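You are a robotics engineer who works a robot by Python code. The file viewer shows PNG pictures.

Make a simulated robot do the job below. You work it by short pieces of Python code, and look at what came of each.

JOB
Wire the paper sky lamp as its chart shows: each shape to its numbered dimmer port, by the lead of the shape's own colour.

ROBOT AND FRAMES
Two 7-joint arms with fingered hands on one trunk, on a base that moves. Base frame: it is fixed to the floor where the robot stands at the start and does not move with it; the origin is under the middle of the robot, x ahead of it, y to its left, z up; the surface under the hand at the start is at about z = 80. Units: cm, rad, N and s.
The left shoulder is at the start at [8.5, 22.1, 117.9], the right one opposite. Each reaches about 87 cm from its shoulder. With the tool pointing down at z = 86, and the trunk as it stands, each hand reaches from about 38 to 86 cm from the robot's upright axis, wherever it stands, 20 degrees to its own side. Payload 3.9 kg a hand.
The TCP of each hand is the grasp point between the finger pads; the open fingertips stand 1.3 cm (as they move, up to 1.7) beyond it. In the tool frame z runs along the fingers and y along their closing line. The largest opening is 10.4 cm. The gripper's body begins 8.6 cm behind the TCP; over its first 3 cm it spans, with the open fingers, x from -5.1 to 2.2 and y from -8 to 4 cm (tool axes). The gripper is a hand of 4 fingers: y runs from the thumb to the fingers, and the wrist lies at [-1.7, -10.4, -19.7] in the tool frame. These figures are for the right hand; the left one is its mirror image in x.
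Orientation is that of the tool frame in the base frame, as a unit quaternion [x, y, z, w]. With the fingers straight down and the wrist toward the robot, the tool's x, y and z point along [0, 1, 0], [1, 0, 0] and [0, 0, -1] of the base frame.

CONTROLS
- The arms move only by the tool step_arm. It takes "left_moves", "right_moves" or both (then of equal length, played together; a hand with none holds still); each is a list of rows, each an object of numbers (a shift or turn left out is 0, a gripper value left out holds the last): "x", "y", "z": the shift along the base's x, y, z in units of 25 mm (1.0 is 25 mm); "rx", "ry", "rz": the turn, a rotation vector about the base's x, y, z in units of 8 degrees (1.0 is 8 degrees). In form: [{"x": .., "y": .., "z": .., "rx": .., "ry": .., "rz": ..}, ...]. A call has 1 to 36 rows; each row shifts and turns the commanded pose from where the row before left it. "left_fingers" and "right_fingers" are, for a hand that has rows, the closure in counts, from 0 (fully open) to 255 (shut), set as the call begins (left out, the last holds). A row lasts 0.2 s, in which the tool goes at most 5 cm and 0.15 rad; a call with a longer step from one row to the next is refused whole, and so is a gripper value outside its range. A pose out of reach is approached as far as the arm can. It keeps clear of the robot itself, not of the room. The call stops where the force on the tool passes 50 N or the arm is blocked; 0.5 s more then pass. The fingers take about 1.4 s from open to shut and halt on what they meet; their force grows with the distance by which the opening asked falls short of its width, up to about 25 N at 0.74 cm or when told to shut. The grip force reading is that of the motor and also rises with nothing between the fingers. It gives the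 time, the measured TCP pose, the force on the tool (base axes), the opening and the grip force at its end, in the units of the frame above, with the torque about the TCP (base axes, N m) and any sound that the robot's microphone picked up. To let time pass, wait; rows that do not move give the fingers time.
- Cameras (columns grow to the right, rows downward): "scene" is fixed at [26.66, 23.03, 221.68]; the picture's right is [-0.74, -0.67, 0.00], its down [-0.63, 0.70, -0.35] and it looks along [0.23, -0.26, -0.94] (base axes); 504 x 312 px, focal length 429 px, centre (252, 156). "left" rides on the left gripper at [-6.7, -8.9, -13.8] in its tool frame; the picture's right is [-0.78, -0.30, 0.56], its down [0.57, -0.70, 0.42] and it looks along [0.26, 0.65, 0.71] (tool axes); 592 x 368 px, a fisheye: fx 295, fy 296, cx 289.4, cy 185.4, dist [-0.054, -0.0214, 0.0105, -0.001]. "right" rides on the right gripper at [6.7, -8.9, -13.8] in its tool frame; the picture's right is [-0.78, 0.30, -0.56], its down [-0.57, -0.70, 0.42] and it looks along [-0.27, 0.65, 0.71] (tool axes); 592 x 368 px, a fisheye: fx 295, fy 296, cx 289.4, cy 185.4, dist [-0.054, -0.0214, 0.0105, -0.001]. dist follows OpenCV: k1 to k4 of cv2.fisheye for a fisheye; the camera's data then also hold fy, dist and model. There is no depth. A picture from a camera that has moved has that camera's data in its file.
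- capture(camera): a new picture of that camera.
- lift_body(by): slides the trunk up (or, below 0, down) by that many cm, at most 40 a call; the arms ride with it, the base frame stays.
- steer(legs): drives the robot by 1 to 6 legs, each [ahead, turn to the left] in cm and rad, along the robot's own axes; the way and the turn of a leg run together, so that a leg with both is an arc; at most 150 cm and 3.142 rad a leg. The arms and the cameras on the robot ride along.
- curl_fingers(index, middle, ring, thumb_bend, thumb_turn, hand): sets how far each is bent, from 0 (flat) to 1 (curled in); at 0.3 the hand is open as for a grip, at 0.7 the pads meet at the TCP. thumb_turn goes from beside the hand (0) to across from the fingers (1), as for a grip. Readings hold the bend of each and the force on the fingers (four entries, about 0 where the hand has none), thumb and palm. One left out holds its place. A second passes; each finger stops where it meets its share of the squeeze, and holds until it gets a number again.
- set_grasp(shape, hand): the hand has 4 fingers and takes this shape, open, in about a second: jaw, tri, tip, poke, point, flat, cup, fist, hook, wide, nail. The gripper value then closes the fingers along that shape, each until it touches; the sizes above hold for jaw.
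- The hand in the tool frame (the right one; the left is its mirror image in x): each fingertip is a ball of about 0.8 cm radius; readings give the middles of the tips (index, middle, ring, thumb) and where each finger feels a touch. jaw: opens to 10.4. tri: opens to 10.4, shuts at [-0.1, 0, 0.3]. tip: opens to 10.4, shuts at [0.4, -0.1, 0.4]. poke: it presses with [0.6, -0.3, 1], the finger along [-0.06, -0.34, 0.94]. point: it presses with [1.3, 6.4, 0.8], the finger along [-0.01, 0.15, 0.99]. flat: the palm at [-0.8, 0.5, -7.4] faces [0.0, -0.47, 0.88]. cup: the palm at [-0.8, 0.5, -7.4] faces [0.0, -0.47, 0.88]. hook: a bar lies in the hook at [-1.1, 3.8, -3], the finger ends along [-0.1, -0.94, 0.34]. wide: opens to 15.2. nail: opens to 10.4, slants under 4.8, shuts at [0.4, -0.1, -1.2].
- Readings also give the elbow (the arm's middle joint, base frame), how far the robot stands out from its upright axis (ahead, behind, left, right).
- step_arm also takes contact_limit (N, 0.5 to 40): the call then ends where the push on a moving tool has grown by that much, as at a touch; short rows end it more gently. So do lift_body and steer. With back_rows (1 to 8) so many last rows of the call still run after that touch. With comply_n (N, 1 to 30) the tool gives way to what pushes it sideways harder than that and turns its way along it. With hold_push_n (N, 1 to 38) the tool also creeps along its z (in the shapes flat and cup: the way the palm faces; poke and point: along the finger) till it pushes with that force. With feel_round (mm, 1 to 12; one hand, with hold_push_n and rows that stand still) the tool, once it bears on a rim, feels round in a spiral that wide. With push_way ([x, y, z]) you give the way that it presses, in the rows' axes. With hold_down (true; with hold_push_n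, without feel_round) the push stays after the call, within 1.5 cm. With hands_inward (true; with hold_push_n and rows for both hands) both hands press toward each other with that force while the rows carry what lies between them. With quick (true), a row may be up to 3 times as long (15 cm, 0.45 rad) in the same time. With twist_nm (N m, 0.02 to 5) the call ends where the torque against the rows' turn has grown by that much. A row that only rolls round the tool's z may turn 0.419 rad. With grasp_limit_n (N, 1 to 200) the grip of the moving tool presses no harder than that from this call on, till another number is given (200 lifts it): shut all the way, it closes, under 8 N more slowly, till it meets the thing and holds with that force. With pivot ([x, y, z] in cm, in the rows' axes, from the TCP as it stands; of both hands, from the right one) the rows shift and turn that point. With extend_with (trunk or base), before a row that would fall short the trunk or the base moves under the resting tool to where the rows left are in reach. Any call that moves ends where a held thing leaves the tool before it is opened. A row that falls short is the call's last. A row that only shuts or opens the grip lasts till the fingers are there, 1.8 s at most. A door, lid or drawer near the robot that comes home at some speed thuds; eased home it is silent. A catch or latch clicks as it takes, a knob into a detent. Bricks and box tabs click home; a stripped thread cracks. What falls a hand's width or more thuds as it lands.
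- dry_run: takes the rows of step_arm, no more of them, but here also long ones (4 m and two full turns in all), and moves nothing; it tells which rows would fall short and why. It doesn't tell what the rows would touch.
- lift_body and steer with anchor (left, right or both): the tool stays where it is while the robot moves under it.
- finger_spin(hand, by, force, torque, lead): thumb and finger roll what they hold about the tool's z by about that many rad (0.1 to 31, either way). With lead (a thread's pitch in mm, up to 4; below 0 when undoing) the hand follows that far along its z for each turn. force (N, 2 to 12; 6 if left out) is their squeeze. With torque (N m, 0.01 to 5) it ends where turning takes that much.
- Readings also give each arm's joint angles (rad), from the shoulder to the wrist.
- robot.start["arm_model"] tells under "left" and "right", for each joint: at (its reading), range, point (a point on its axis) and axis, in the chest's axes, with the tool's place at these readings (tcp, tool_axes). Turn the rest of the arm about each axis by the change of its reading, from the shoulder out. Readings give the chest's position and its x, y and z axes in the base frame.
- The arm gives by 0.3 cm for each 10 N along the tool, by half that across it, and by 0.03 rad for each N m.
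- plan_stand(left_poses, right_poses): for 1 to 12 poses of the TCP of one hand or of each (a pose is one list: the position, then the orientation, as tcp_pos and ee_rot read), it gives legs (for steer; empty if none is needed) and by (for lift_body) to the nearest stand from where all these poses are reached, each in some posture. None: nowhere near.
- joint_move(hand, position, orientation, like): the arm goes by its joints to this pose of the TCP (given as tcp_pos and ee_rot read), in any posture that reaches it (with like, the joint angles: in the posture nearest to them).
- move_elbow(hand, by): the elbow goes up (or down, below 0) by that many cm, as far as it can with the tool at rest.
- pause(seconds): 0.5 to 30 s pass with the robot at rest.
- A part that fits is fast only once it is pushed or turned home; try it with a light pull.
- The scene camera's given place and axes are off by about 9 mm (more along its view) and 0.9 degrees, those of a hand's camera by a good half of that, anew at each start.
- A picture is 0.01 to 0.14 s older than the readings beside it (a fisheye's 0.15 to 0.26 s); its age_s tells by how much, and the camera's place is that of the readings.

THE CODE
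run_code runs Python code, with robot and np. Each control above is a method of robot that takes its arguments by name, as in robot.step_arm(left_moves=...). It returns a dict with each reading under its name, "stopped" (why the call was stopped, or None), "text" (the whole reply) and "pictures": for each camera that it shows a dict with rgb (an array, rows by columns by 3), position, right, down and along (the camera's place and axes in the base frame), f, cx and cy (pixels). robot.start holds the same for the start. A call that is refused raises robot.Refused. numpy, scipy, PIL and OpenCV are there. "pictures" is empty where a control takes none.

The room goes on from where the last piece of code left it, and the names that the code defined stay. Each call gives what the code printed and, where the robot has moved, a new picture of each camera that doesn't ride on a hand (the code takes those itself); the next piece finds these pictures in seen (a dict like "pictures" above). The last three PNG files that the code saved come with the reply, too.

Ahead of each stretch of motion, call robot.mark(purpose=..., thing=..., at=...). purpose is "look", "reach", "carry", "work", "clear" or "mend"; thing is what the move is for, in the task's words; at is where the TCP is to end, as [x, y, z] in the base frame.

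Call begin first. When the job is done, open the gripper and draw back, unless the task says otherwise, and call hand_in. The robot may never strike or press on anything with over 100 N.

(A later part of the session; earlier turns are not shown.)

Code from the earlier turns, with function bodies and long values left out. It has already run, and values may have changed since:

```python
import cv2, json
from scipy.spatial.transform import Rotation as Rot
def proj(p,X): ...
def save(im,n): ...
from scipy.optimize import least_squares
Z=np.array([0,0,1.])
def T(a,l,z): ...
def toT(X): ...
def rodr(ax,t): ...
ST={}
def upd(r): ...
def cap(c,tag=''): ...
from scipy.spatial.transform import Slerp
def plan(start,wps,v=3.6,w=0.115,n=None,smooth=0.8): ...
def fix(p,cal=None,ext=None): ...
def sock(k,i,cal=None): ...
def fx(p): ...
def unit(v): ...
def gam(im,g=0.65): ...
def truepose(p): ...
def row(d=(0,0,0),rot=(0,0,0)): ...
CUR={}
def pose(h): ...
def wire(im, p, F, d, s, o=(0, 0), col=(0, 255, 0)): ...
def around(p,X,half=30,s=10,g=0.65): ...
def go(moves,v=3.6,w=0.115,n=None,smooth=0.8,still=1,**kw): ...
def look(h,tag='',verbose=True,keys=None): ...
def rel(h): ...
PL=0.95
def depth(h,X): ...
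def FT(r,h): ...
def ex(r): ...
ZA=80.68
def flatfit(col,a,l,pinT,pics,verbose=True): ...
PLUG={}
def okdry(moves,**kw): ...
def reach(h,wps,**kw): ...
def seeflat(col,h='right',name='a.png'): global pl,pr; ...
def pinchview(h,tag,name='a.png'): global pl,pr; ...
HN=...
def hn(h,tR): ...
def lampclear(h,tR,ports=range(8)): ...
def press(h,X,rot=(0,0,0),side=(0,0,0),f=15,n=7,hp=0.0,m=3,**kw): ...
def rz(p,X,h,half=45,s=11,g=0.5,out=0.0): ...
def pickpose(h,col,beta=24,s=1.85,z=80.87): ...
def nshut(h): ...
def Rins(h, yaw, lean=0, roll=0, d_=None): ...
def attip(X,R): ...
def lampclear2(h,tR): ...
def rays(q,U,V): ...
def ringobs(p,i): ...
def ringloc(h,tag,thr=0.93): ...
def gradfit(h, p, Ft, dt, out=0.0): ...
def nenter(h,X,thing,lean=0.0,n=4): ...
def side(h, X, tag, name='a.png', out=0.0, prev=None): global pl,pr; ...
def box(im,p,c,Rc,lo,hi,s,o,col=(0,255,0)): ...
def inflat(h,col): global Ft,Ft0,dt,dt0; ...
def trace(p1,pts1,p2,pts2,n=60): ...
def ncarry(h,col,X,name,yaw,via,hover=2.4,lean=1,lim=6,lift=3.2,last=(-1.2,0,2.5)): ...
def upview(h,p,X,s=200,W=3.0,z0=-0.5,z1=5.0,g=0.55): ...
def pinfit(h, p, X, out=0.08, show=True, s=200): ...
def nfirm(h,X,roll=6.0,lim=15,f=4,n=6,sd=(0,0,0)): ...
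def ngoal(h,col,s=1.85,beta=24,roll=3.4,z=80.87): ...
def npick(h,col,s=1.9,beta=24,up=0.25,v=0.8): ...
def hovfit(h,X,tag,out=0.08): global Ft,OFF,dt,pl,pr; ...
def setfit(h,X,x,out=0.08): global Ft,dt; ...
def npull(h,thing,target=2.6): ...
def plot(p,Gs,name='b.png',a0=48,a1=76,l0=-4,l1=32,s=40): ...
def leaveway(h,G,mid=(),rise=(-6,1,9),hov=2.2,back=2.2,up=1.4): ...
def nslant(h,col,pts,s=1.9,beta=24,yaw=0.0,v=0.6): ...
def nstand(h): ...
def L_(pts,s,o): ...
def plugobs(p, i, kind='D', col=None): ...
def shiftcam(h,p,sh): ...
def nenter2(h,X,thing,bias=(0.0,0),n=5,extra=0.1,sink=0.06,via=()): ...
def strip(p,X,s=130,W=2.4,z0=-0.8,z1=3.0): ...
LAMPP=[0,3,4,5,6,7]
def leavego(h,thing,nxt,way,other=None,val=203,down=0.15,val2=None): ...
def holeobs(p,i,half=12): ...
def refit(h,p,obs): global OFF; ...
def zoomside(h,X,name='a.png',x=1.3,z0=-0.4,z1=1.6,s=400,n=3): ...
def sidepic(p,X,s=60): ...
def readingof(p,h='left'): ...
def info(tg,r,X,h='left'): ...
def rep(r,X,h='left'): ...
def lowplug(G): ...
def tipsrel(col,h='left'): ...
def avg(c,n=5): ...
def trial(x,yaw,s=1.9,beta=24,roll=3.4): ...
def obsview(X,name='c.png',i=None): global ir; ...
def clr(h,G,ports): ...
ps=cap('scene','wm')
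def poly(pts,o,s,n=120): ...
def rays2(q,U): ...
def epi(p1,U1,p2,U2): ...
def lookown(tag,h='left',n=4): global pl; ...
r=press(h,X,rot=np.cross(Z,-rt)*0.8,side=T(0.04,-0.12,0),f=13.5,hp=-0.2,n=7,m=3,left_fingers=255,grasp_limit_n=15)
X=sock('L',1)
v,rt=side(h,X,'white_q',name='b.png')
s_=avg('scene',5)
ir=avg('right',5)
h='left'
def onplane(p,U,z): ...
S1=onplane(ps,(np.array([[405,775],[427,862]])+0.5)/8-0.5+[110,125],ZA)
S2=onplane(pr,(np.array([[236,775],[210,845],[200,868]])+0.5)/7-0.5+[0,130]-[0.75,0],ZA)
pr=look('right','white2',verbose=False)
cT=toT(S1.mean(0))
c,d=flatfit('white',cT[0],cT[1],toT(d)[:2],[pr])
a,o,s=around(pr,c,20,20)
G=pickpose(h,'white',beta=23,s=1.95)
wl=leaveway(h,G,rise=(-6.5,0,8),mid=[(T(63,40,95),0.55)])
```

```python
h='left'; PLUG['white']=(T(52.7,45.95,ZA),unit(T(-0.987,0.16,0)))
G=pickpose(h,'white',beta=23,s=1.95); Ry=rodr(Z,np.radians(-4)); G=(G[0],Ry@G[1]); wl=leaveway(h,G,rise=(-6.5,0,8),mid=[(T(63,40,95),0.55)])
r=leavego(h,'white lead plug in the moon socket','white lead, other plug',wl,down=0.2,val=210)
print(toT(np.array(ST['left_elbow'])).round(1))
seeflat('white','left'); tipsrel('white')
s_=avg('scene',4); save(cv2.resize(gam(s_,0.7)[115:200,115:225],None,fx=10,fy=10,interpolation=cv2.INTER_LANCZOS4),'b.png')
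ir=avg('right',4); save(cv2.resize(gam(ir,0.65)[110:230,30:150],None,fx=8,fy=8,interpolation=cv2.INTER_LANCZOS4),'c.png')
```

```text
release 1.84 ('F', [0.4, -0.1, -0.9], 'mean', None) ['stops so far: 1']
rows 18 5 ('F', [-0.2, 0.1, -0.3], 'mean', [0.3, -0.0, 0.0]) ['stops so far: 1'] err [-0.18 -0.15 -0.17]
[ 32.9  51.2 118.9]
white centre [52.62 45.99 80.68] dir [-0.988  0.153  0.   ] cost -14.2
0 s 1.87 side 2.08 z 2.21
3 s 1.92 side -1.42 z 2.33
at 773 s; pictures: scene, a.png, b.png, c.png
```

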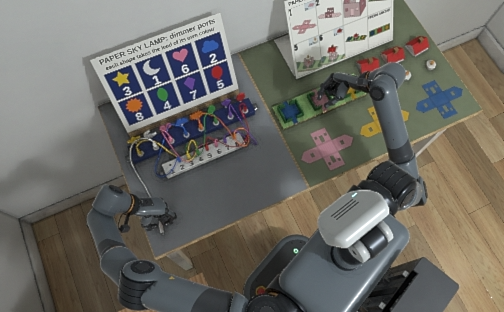

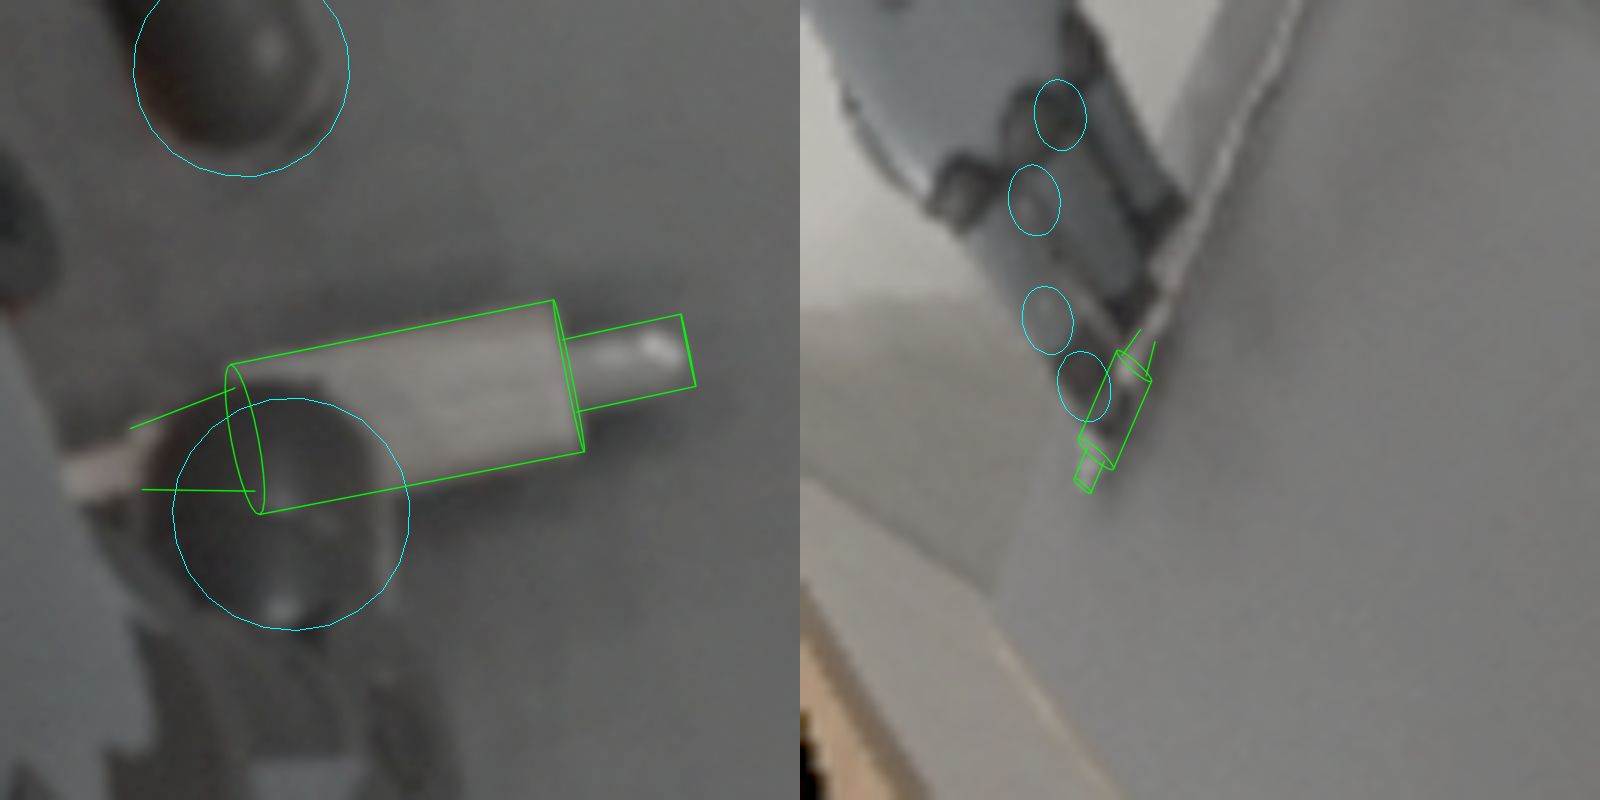

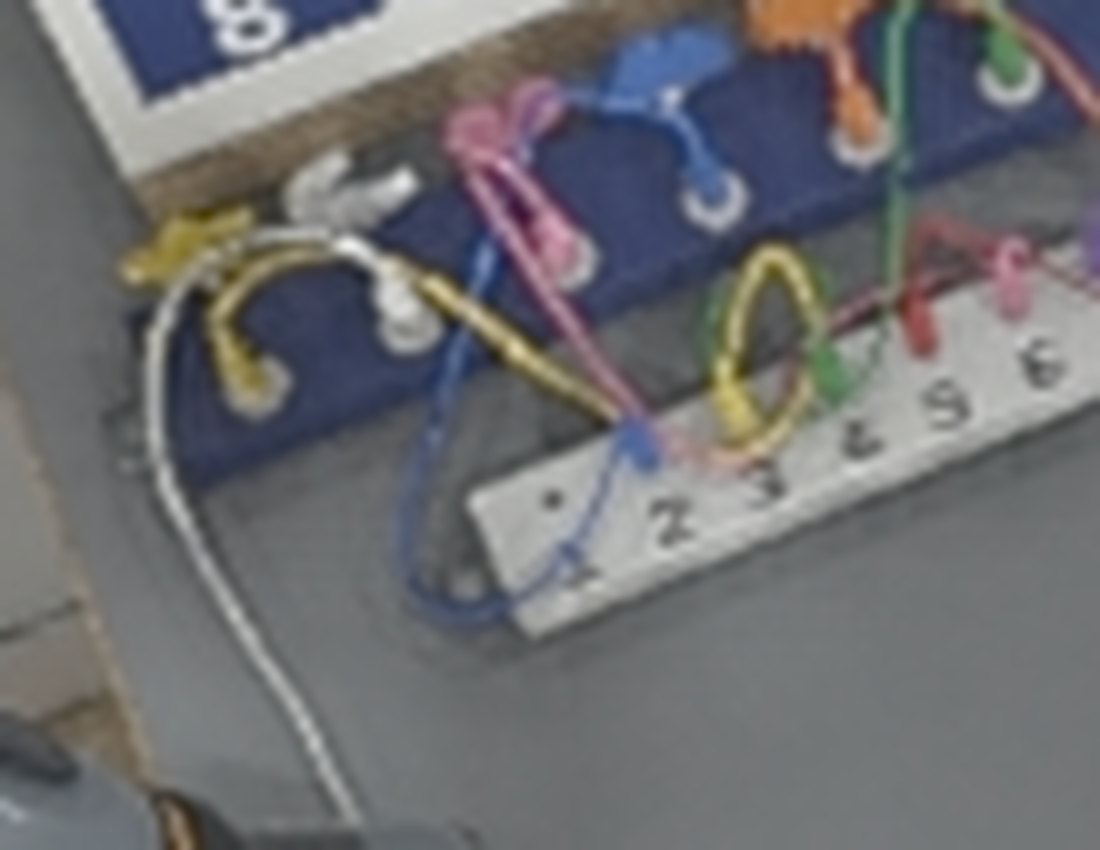

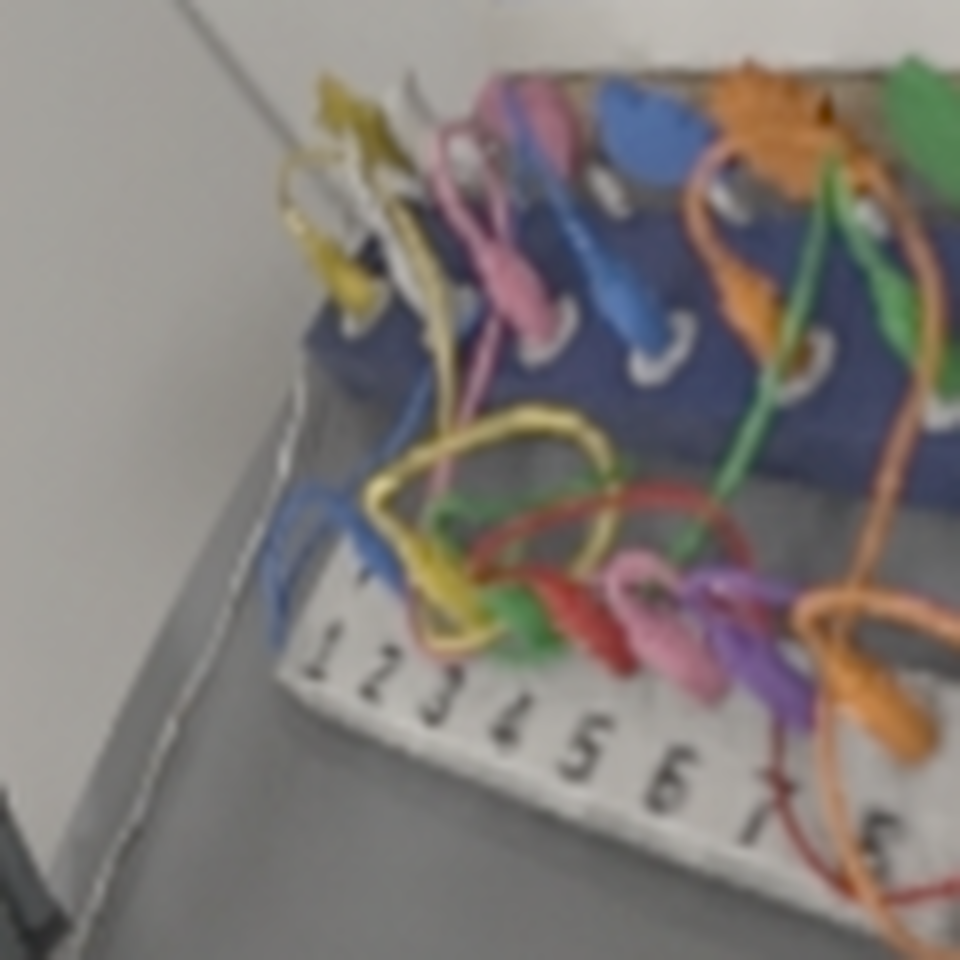

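```python
h='left'; c0,d0=PLUG['white']; G=trial(0,-6,1.98,24,roll=3.4); tp=np.array(ST[h+'_fingertips']); print('tips at goal',toT(G[0]+tp[[0,3]]@G[1].T).round(2))
way=[(G[0]+1.1*Z,G[1]),(G[0]+0.2*Z,G[1])]
if okdry({h:way}):
    robot.mark(purpose='reach',thing='white lead, other plug',at=G[0].round(1).tolist())
    r=go({h:way},v=0.6,w=0.08,smooth=0.3,still=0)
    r=nstand(h); seeflat('white','left'); tipsrel('white')
```

```text
0 -6 1.98 24 [(11, 7.8, [59.8, 42.4, 85.2]), (16, 9.6, [58.7, 46.2, 88.6]), (10, 9.8, [57.7, 43.2, 81.4])] (9, 0, 0)
tips at goal [[52.94 44.04 80.94]
 [53.63 47.47 80.86]]
left rows 5 err [ 0.2   0.1  -0.13] rot 0.005 w 1.84 ff [0.0, 0.1, 0.0, 0.0, 0.0, 0.0] F [0.8, 0.7, 0.5]
   >> ['stops so far: 1']
stand [[53.02 44.25 81.03]
 [53.76 47.62 81.05]] ('F', [1.1, 0.7, 4.1], 'mean', [0.4, 0.2, 1.3]) [0.0, 0.0, 0.0, 0.0, 3.5, 0.0] [None, None, None, [0.42, -1.07, -0.67]]
white centre [52.67 46.07 80.68] dir [-0.988  0.155  0.   ] cost -14.4
0 s 1.94 side 1.84 z 0.34
3 s 2.15 side -1.60 z 0.36
at 775 s; pictures: scene, a.png
```

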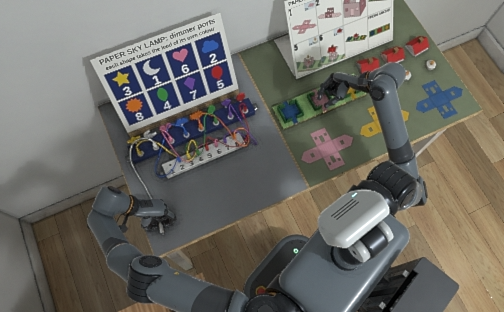

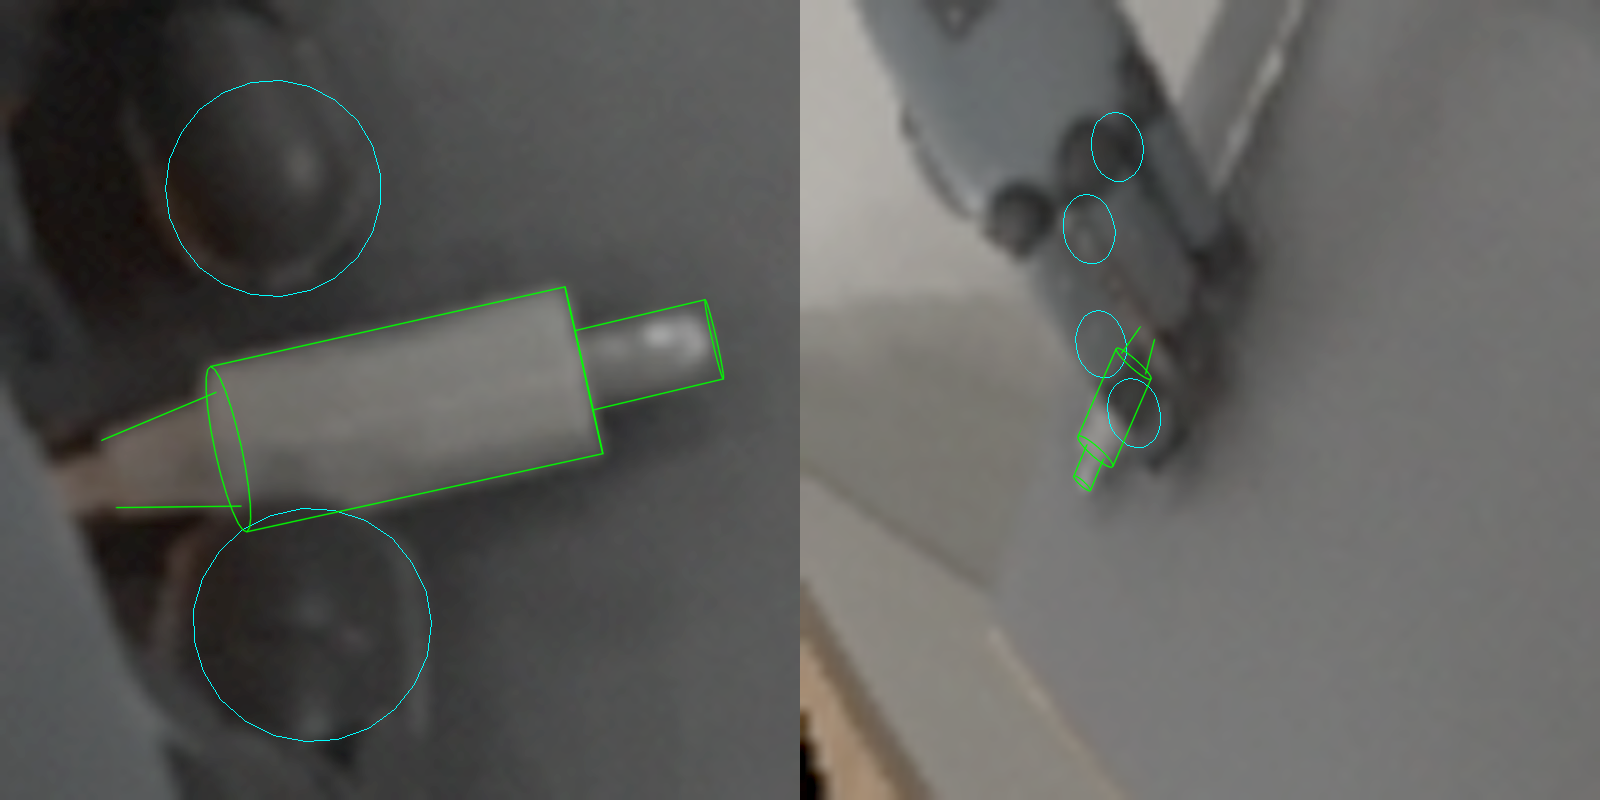

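```python
h='left'; robot.mark(purpose='reach',thing='white lead, other plug',at=pose(h)[0].round(1).tolist())
r=nshut(h); pinchview(h,'white_p2'); inflat(h,'white'); X=sock('D',0); t,R=pose(h)
for yaw in (-25,-35,-45):
    for lean in (3,6):
        Rr=Rins(h,yaw,lean); G=attip(X-1.05*Z,Rr); S_=Slerp([0,1],Rot.from_matrix([R,Rr]))
        ok=reach(h,[(t+5*Z,R),(T(62,42,93),S_(0.6).as_matrix()),(G[0]+6*Z,Rr),(G[0]-0.8*Z,Rr)])
        print(yaw,lean,clr(h,G,range(1,8)),'zt %.0f'%np.degrees(np.arcsin(-Rr[2,2])),ok)
print(hn(h,attip(X-1.05*Z,Rins(h,-35,5)))[[0,1,2,3,12,13,14,15,18,19]].round(1).tolist())
```

```text
shut [[53.07 44.87 80.97]
 [53.7  47.09 81.07]] ('F', [-0.4, 1.1, 3.1], 'mean', [0.0, 0.6, 2.4]) [3.6, 0.1, 0.0, 0.0, 6.3, 0.0] [[-0.71, 0.85, -1.2], [1.12, -0.26, -5.4], [3.02, -0.65, -6.04], [-0.09, -1.37, -1.42]] [[-0.57, 0.25, -0.99], None, None, [0.17, -0.68, -1.03]] ['stops so far: 1']
white centre [52.7  45.97 80.68] dir [-0.985  0.173  0.   ] cost -14.7
[-2.08 -0.56 -0.25] [-0.895 -0.185  0.407]
pinch behind front 1.99, axis offset along closing 0.06, outward 0.27, angle to closing 5.8, alpha 66.5
-25 3 ((0.7, 2, 1), 'shapes', (9.2, 12), 'cam', [60.8, 48.1, 82.9], 'lamp', (6.0, 1, 12), 'box', 0.9) zt 27 True
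-25 6 ((0.6, 2, 1), 'shapes', (9.0, 12), 'cam', [60.9, 48.1, 83.7], 'lamp', (5.9, 1, 12), 'box', 0.9) zt 30 True
-35 3 ((1.3, 2, 1), 'shapes', (8.6, 13), 'cam', [63.2, 49.8, 82.9], 'lamp', (5.5, 1, 13), 'box', 0.9) zt 27 True
-35 6 ((1.1, 2, 1), 'shapes', (8.5, 13), 'cam', [63.3, 49.7, 83.7], 'lamp', (5.4, 1, 13), 'box', 0.9) zt 30 True
-45 3 ((1.6, 2, 0), 'shapes', (8.1, 13), 'cam', [65.8, 50.9, 82.9], 'lamp', (5.0, 1, 13), 'box', 0.9) zt 27 False
-45 6 ((1.5, 2, 0), 'shapes', (7.9, 13), 'cam', [65.9, 50.9, 83.7], 'lamp', (4.8, 1, 13), 'box', 0.9) zt 30 False
[[70.6, 34.5, 84.1], [68.9, 33.2, 84.6], [66.4, 32.6, 85.7], [64.1, 35.6, 87.4], [72.0, 36.3, 84.4], [72.1, 38.5, 84.6], [70.7, 40.7, 85.7], [68.4, 41.8, 87.2], [64.0, 53.1, 93.2], [63.2, 49.7, 83.4]]
at 777 s; pictures: scene, a.png
```

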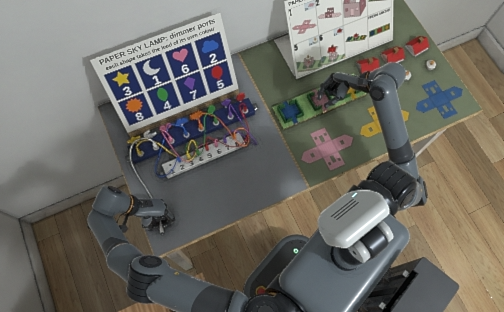

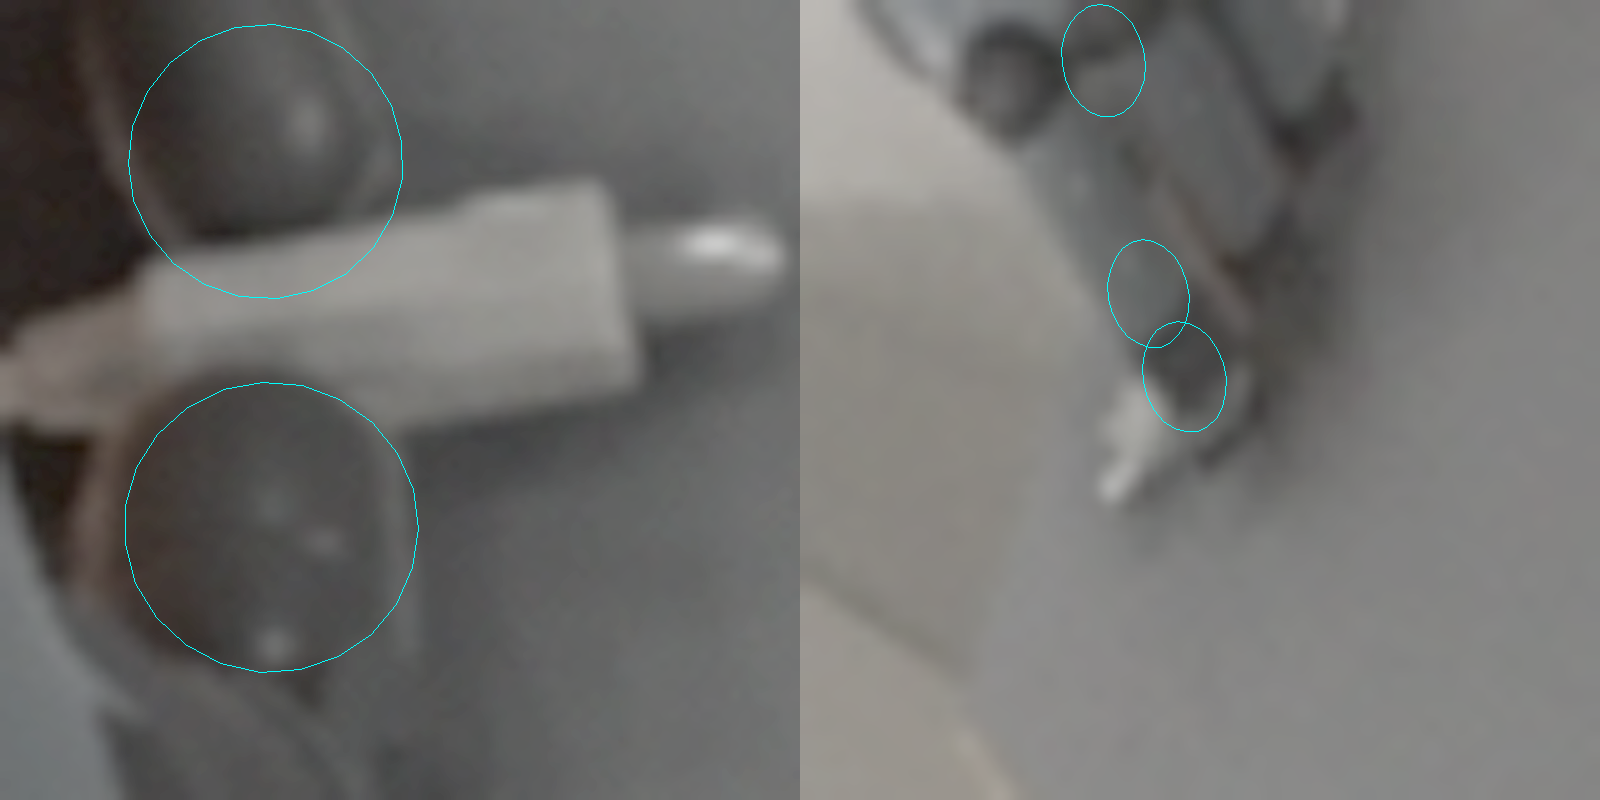

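```python
h='left'; X=sock('D',0); t,R=pose(h)
for dy,ln,ro in [(-31,6,0),(-31,3,4),(-31,6,-4),(-31,9,4)]:
    Rr=Rins(h,dy,ln,ro); G=attip(X-1.05*Z,Rr); S_=Slerp([0,1],Rot.from_matrix([R,Rr]))
    print(dy,ln,ro,reach(h,[(t+5*Z,R),(T(62,42,93),S_(0.6).as_matrix()),(G[0]+6*Z,Rr),(G[0]-1.2*Z,Rr)]),end='; ')
Rr=Rins(h,-31,6); H=attip(X+2.4*Z,Rr); S_=Slerp([0,1],Rot.from_matrix([R,Rr]))
way=[(t+4.7*Z,S_(0.03).as_matrix()),(T(58,43,91.5),S_(0.45).as_matrix()),(T(66.5,38,94),S_(0.92).as_matrix()),(H[0]+T(-0.3,0.5,2.8),Rr),H]
for w in way: print(toT(w[0]).round(1),'low',(hn(h,w)[:,2]-HN[:,3]).min().round(1),'cam',hn(h,w)[19].round(1),lampclear(h,w,range(1,8))[1])
if okdry({h:way}):
    rows=plan((t+3.2*Z,R),way,v=3.0,smooth=0.6); print(len(rows))
    robot.mark(purpose='carry',thing='white lead plug to dimmer port 1',at=H[0].round(1).tolist())
    r=upd(robot.step_arm(left_moves=[row(0.8*Z)]*4+rows+[row()]*2,left_fingers=255,grasp_limit_n=5))
    print(FT(r,h),r[h+'_finger forces'],r[h+'_fingertips'],r.get(h+'_touch'),ex(r))
    p=cap(h,'white_d'); p['ext']=np.zeros(6); p['ob']=[]; p['rgb']=avg('left',5); pl=p; pr=look('right','white_d',verbose=False)
    save(cv2.resize(gam(p['rgb']),None,fx=2.6,fy=2.6,interpolation=cv2.INTER_CUBIC),'a.png')
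    zoomside(h,X,name='b.png',x=3.0,z0=-1.0,z1=5.6,s=170,n=0)
    ir=avg('right',4); save(cv2.resize(gam(ir,0.65)[110:250,10:150],None,fx=7,fy=7,interpolation=cv2.INTER_LANCZOS4),'c.png')
```

```text
-31 6 0 True; -31 3 4 True; -31 6 -4 True; -31 9 4 True; [53.2 45.7 84.3] low 84.8 cam [ 52.   53.8 100. ] (9, 0, 0)
[58.  43.  91.5] low 91.8 cam [ 50.   54.6 102.3] (9, 0, 0)
[66.5 38.  94. ] low 93.4 cam [56.2 52.4 95.4] (9, 0, 0)
[72.  35.  90.3] low 87.9 cam [62.  49.6 89.9] (4.5, 2, 0)
[72.3 34.5 87.5] low 85.1 cam [62.3 49.1 87.1] (2.0, 2, 1)
18
('F', [-0.3, -0.8, -0.3], 'mean', [0.3, -0.2, -0.5]) [2.9, 0.0, 0.0, 0.0, 2.9, 0.0] [[-0.82, 0.8, -1.08], [1.09, -0.34, -5.23], [2.98, -0.66, -6.04], [-0.12, -1.29, -1.35]] [[-0.53, 0.15, -0.84], None, None, [-0.31, -0.69, -0.86]] ['stops so far: 1']
at 782 s; pictures: scene, a.png, b.png, c.png
```

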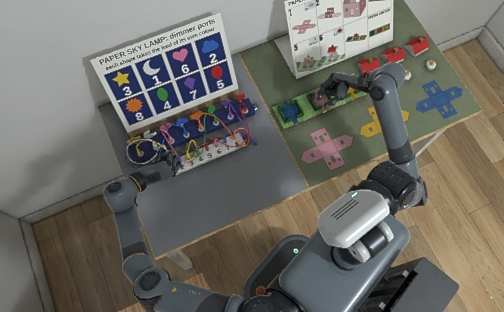

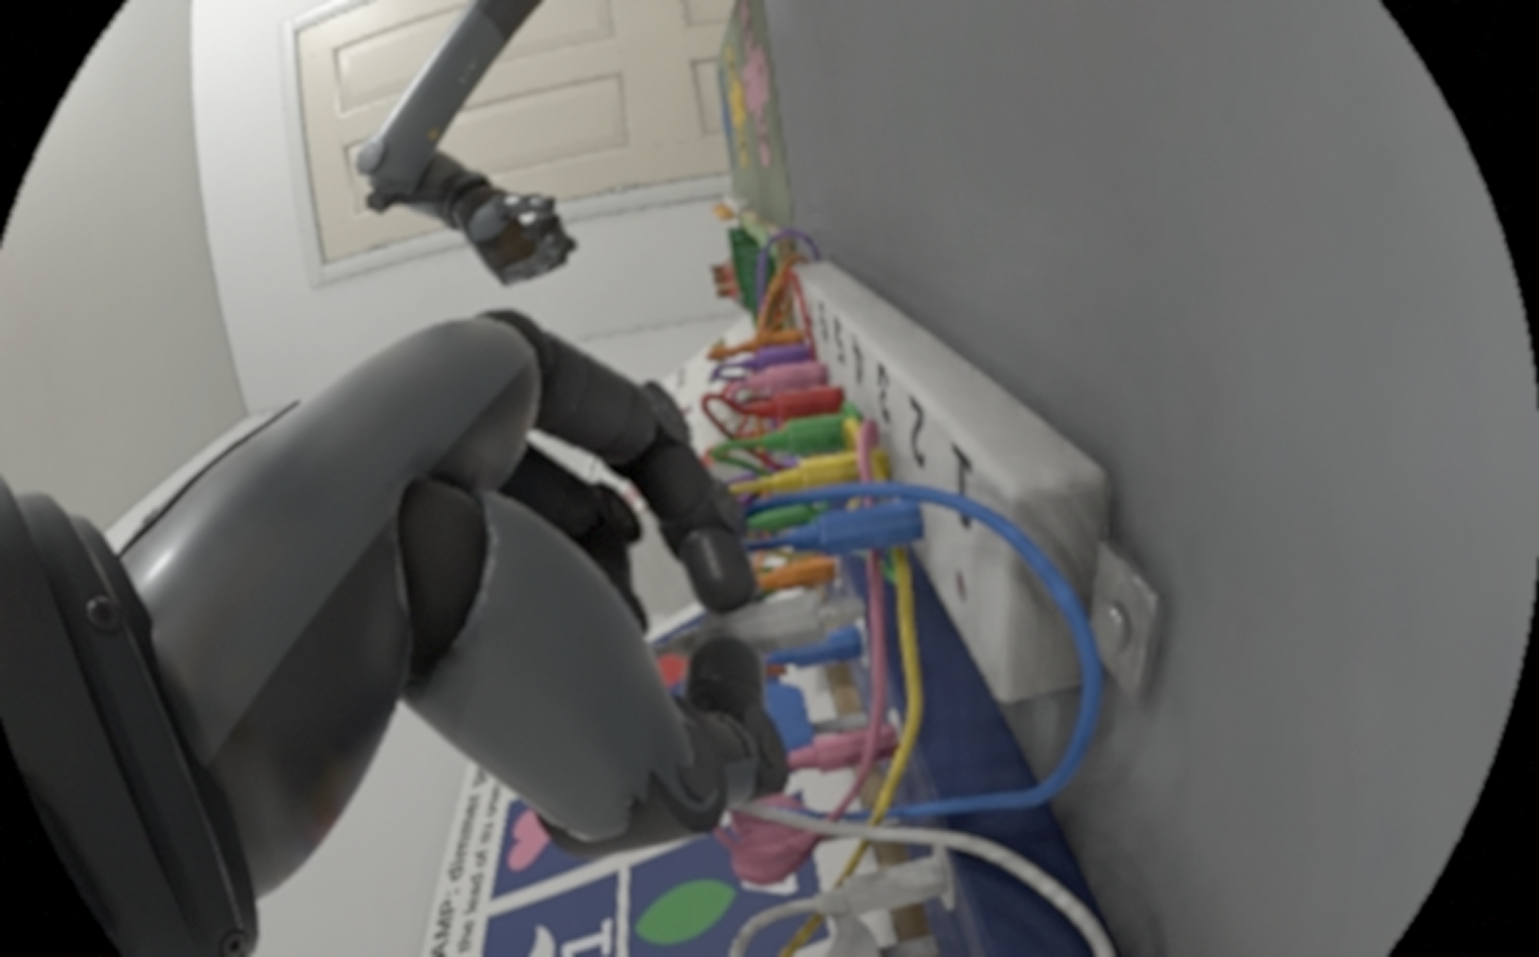

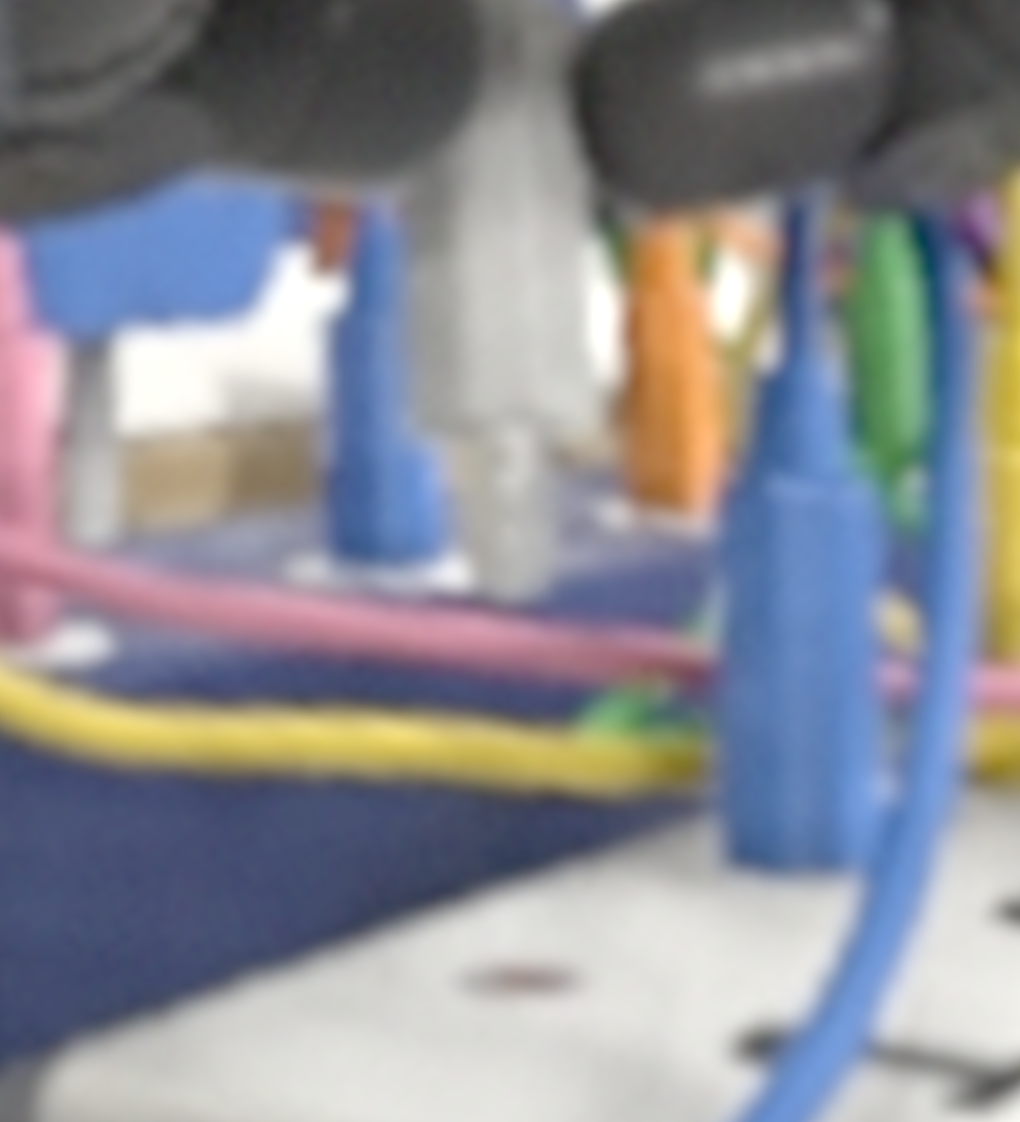

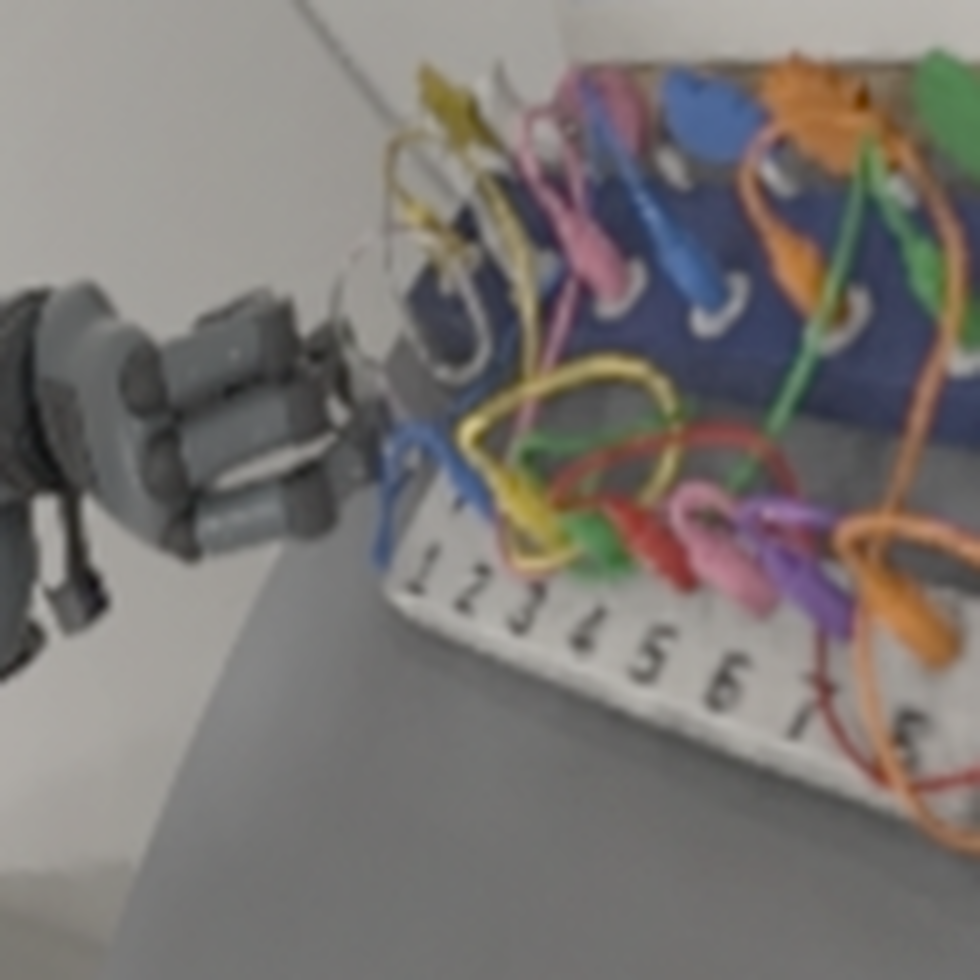

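```python
h='left'; X=sock('D',0); p=pl; p['ext']=np.zeros(6); q=fx(p); v=unit((X-q['position'])*[1,1,0]); rt=np.cross(v,Z)
uh=proj(q,X+(522/170-3.0)*rt+(5.6-980/170)*Z); print(uh-proj(q,X))
ob={i:ringobs(p,i) for i in (1,2,3)}; print({i:(o[2].round(2),round(float(o[1]),2)) for i,o in ob.items() if o})
az=[]
for kind,i,c in (('D',1,'blue'),('D',2,'yellow'),('D',3,'green'),('D',4,'red'),('L',2,'pink'),('L',3,'blue'),('L',4,'orange')):
    o=plugobs(p,i,kind,c); print(kind,i,None if o is None else np.round(o[:2],2))
    if o is not None and abs(o[1]-1.1)<0.12: az.append((sock(kind,i),proj(q,sock(kind,i)+1.3*Z+o[0]*o[2])))
def res(e):
    qq=fix(p,ext=e); out=list((proj(qq,X)-uh)/0.25)
    for i,o in ob.items():
        if o and o[1]>0.55: out+=list((proj(qq,sock('L',i))-o[0])/0.9)
    for S,u in az:
        D=rays(qq,np.array([u[0]]),np.array([u[1]]))[0]; n=unit(np.cross(D,Z)); out.append(n@(S-qq['position'])/0.05)
    return np.r_[out,e/([0.12]*3+[0.002]*3)]
s=least_squares(res,np.zeros(6),loss='soft_l1',x_scale=[.1]*3+[.002]*3); p['ext']=s.x; print(res(s.x).round(1))
t,R=truepose(p); p['est']=(t,R); CUR[h]=(ST['time_s'],(t,R)); OFF=t-np.array(ST[h+'_tcp_pos']); print('OFF',toT(OFF).round(2))
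Ft,dt=pinfit(h,p,X,out=0.05); print('tip',depth(h,X),'dir',toT(R@dt).round(3),'along %.3f across %.3f'%((R@dt)@v,(R@dt)@rt),'v',toT(v).round(2)); rel(h)
zoomside(h,X,name='b.png',x=1.3,z0=2.0,z1=4.6,s=380,n=3)
F_=t+R@Ft; a,o,s_=around(dict(pr,rgb=ir),F_,20,22); wire(a,pr,F_,R@dt,s_,o)
for P_ in (sock('D',0),sock('D',1)+2.6*Z):
    u=(proj(fx(pr),P_)-o+0.5)*s_; cv2.circle(a,tuple(u.astype(int)),5,(255,255,0),-1)
save(a,'c.png')
```

```text
[ 2.44480142 -1.70519374]
{1: (array([2.88, 1.25]), 0.45), 2: (array([ 2.44, -2.19]), 0.48), 3: (array([ 2.25, -0.88]), 0.49)}
D 1 [0.07 1.15]
D 2 [0.3  0.93]
D 3 [0.16 1.21]
D 4 [0.24 1.07]
L 2 [0.02 1.12]
L 3 [-0.1   0.77]
L 4 [0.01 1.14]
[-0.1  0.1  0.5 -0.8 -2.2  0.2  1.6 -0.7  1.   1.6 -0.2 -0.2  0.1]
OFF [ 0.24 -0.21  0.07]
pinfit [ 0.06   0.05  -0.067]
tip [ 0.16 -0.08  2.19] dir [-0.037  0.093 -0.995] along -0.098 across -0.021 v [ 0.56 -0.83  0.  ]
pinch behind front 1.95, axis offset along closing 0.19, outward 0.17, angle to closing 5.6, alpha 65.0
at 782 s; pictures: a.png, b.png, c.png
```

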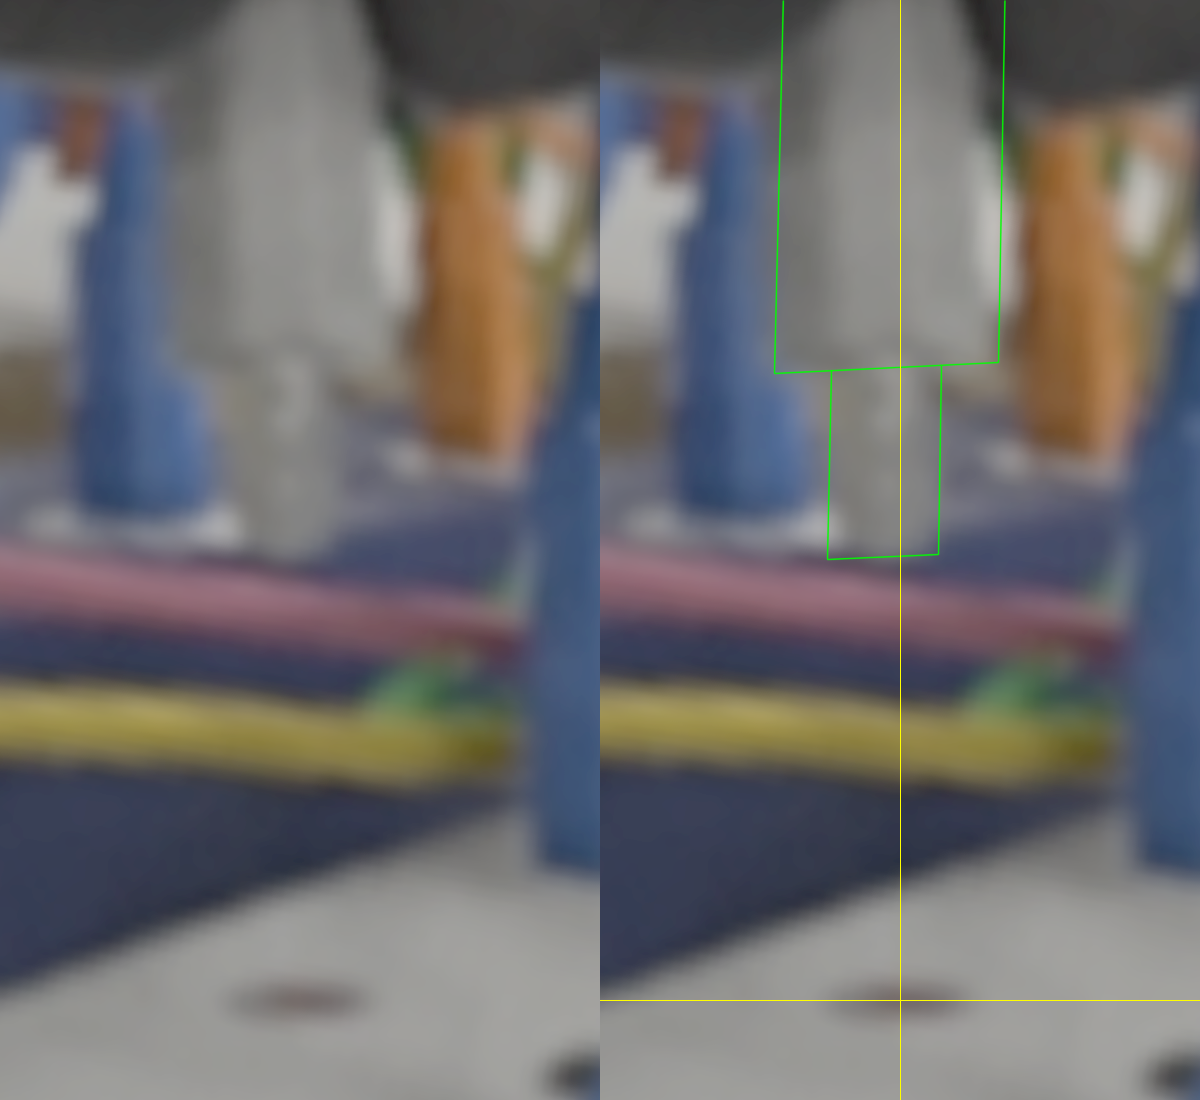

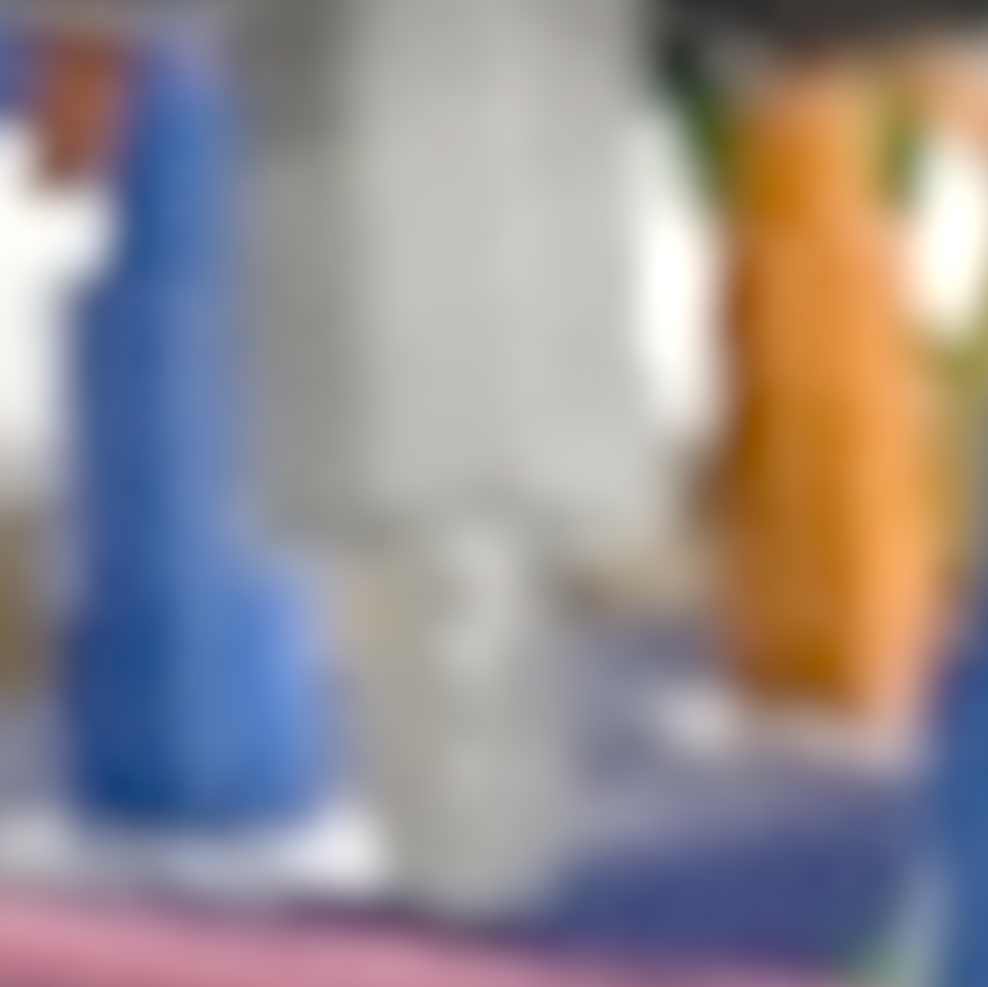

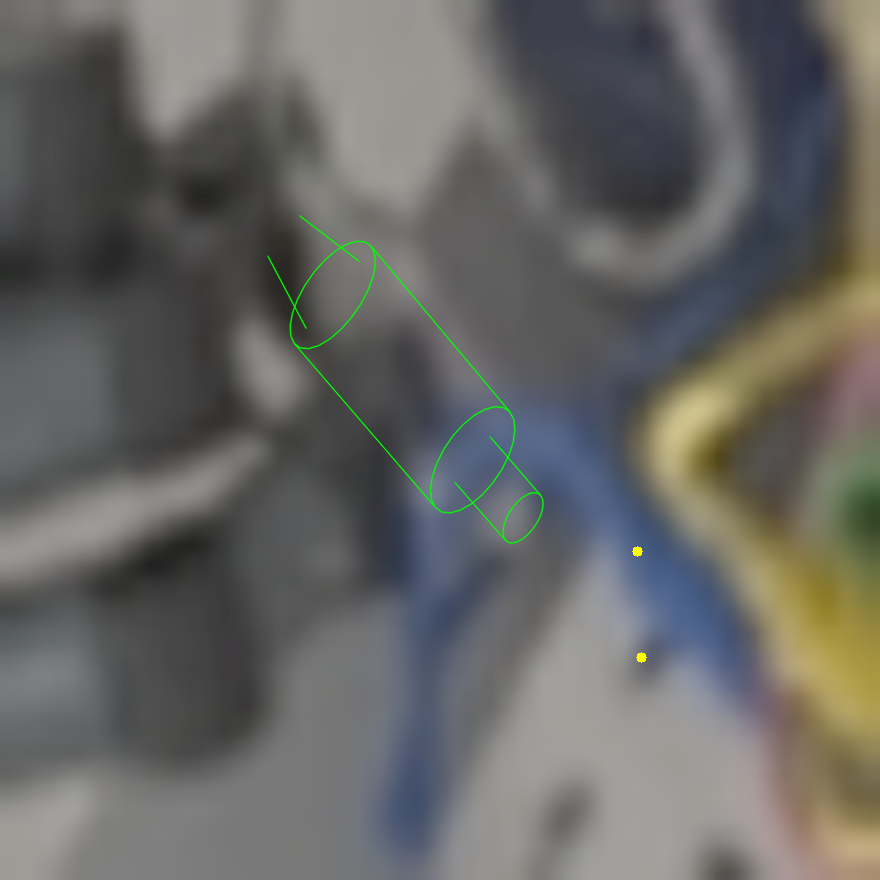

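```python
h='left'; X=sock('D',0); t,R=pose(h)
shiftcam(h,pl,-0.12*v); OFF=OFF-0.12*v; t,R=pose(h)
tipW=X-0.05*v-0.05*rt+2.2*Z; dW=unit(-Z-0.12*v+0.035*rt); dt=R.T@dW; Ft=R.T@(tipW-t)-PL*dt; rel(h)
sh=0.05*v+0.05*rt
robot.mark(purpose='work',thing='white lead plug into dimmer port 1',at=(t+sh-2.5*Z).round(1).tolist())
r=upd(robot.step_arm(left_moves=[row(sh/4-0.42*Z)]*4+[row(-0.3*Z),row(-0.2*Z)]+[row(-0.15*Z)]*5,contact_limit=2.5)); rep(r,X); print(depth(h,X))
v,rt=side(h,X,'white_de',name='b.png'); zoomside(h,X,x=2.2,z0=-0.6,z1=3.4,s=250)
def obsD(name='c.png'):
    global ir
    ir=avg('right',4); a,o,s=around(dict(pr,rgb=ir),X+2*Z,24,18)
    for zz in (0,1,2,3,4,5):
        u=(proj(fx(pr),X+zz*Z)-o+0.5)*s+np.array([7,5])*18/22; cv2.circle(a,tuple(u.astype(int)),4,(255,255,0),-1)
    save(a,name)
obsD()
```

```text
pinch behind front 1.95, axis offset along closing 0.07, outward 0.21, angle to closing 7.9, alpha 67.7
 t 784 pc [ 0.23 -0.06  2.58] pc.f 0.23 pc.e -0.06 d 2.22 F [-0.4  0.2  0.3] g 3.8 zt 30 dz -0.36 ['stopped in row 10 (left hand):']
mean None M [-2.6  3.3 -0.1] ff [3.8, 0.1, 0.0, 0.0, 3.1, 0.0] touch [[0.37, -0.66, 2.28], [0.73, 0.23, 2.57]]
[ 0.11  0.02 -0.32]
view [ 0.55 -0.84  0.  ] right [-0.84 -0.55  0.  ] cam z 84.57 pc [ 0.41 -0.16  2.66] tips [-0.82, 0.8, -1.08] [-0.12, -1.29, -1.35]
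at 784 s; pictures: scene, b.png, a.png, c.png
```

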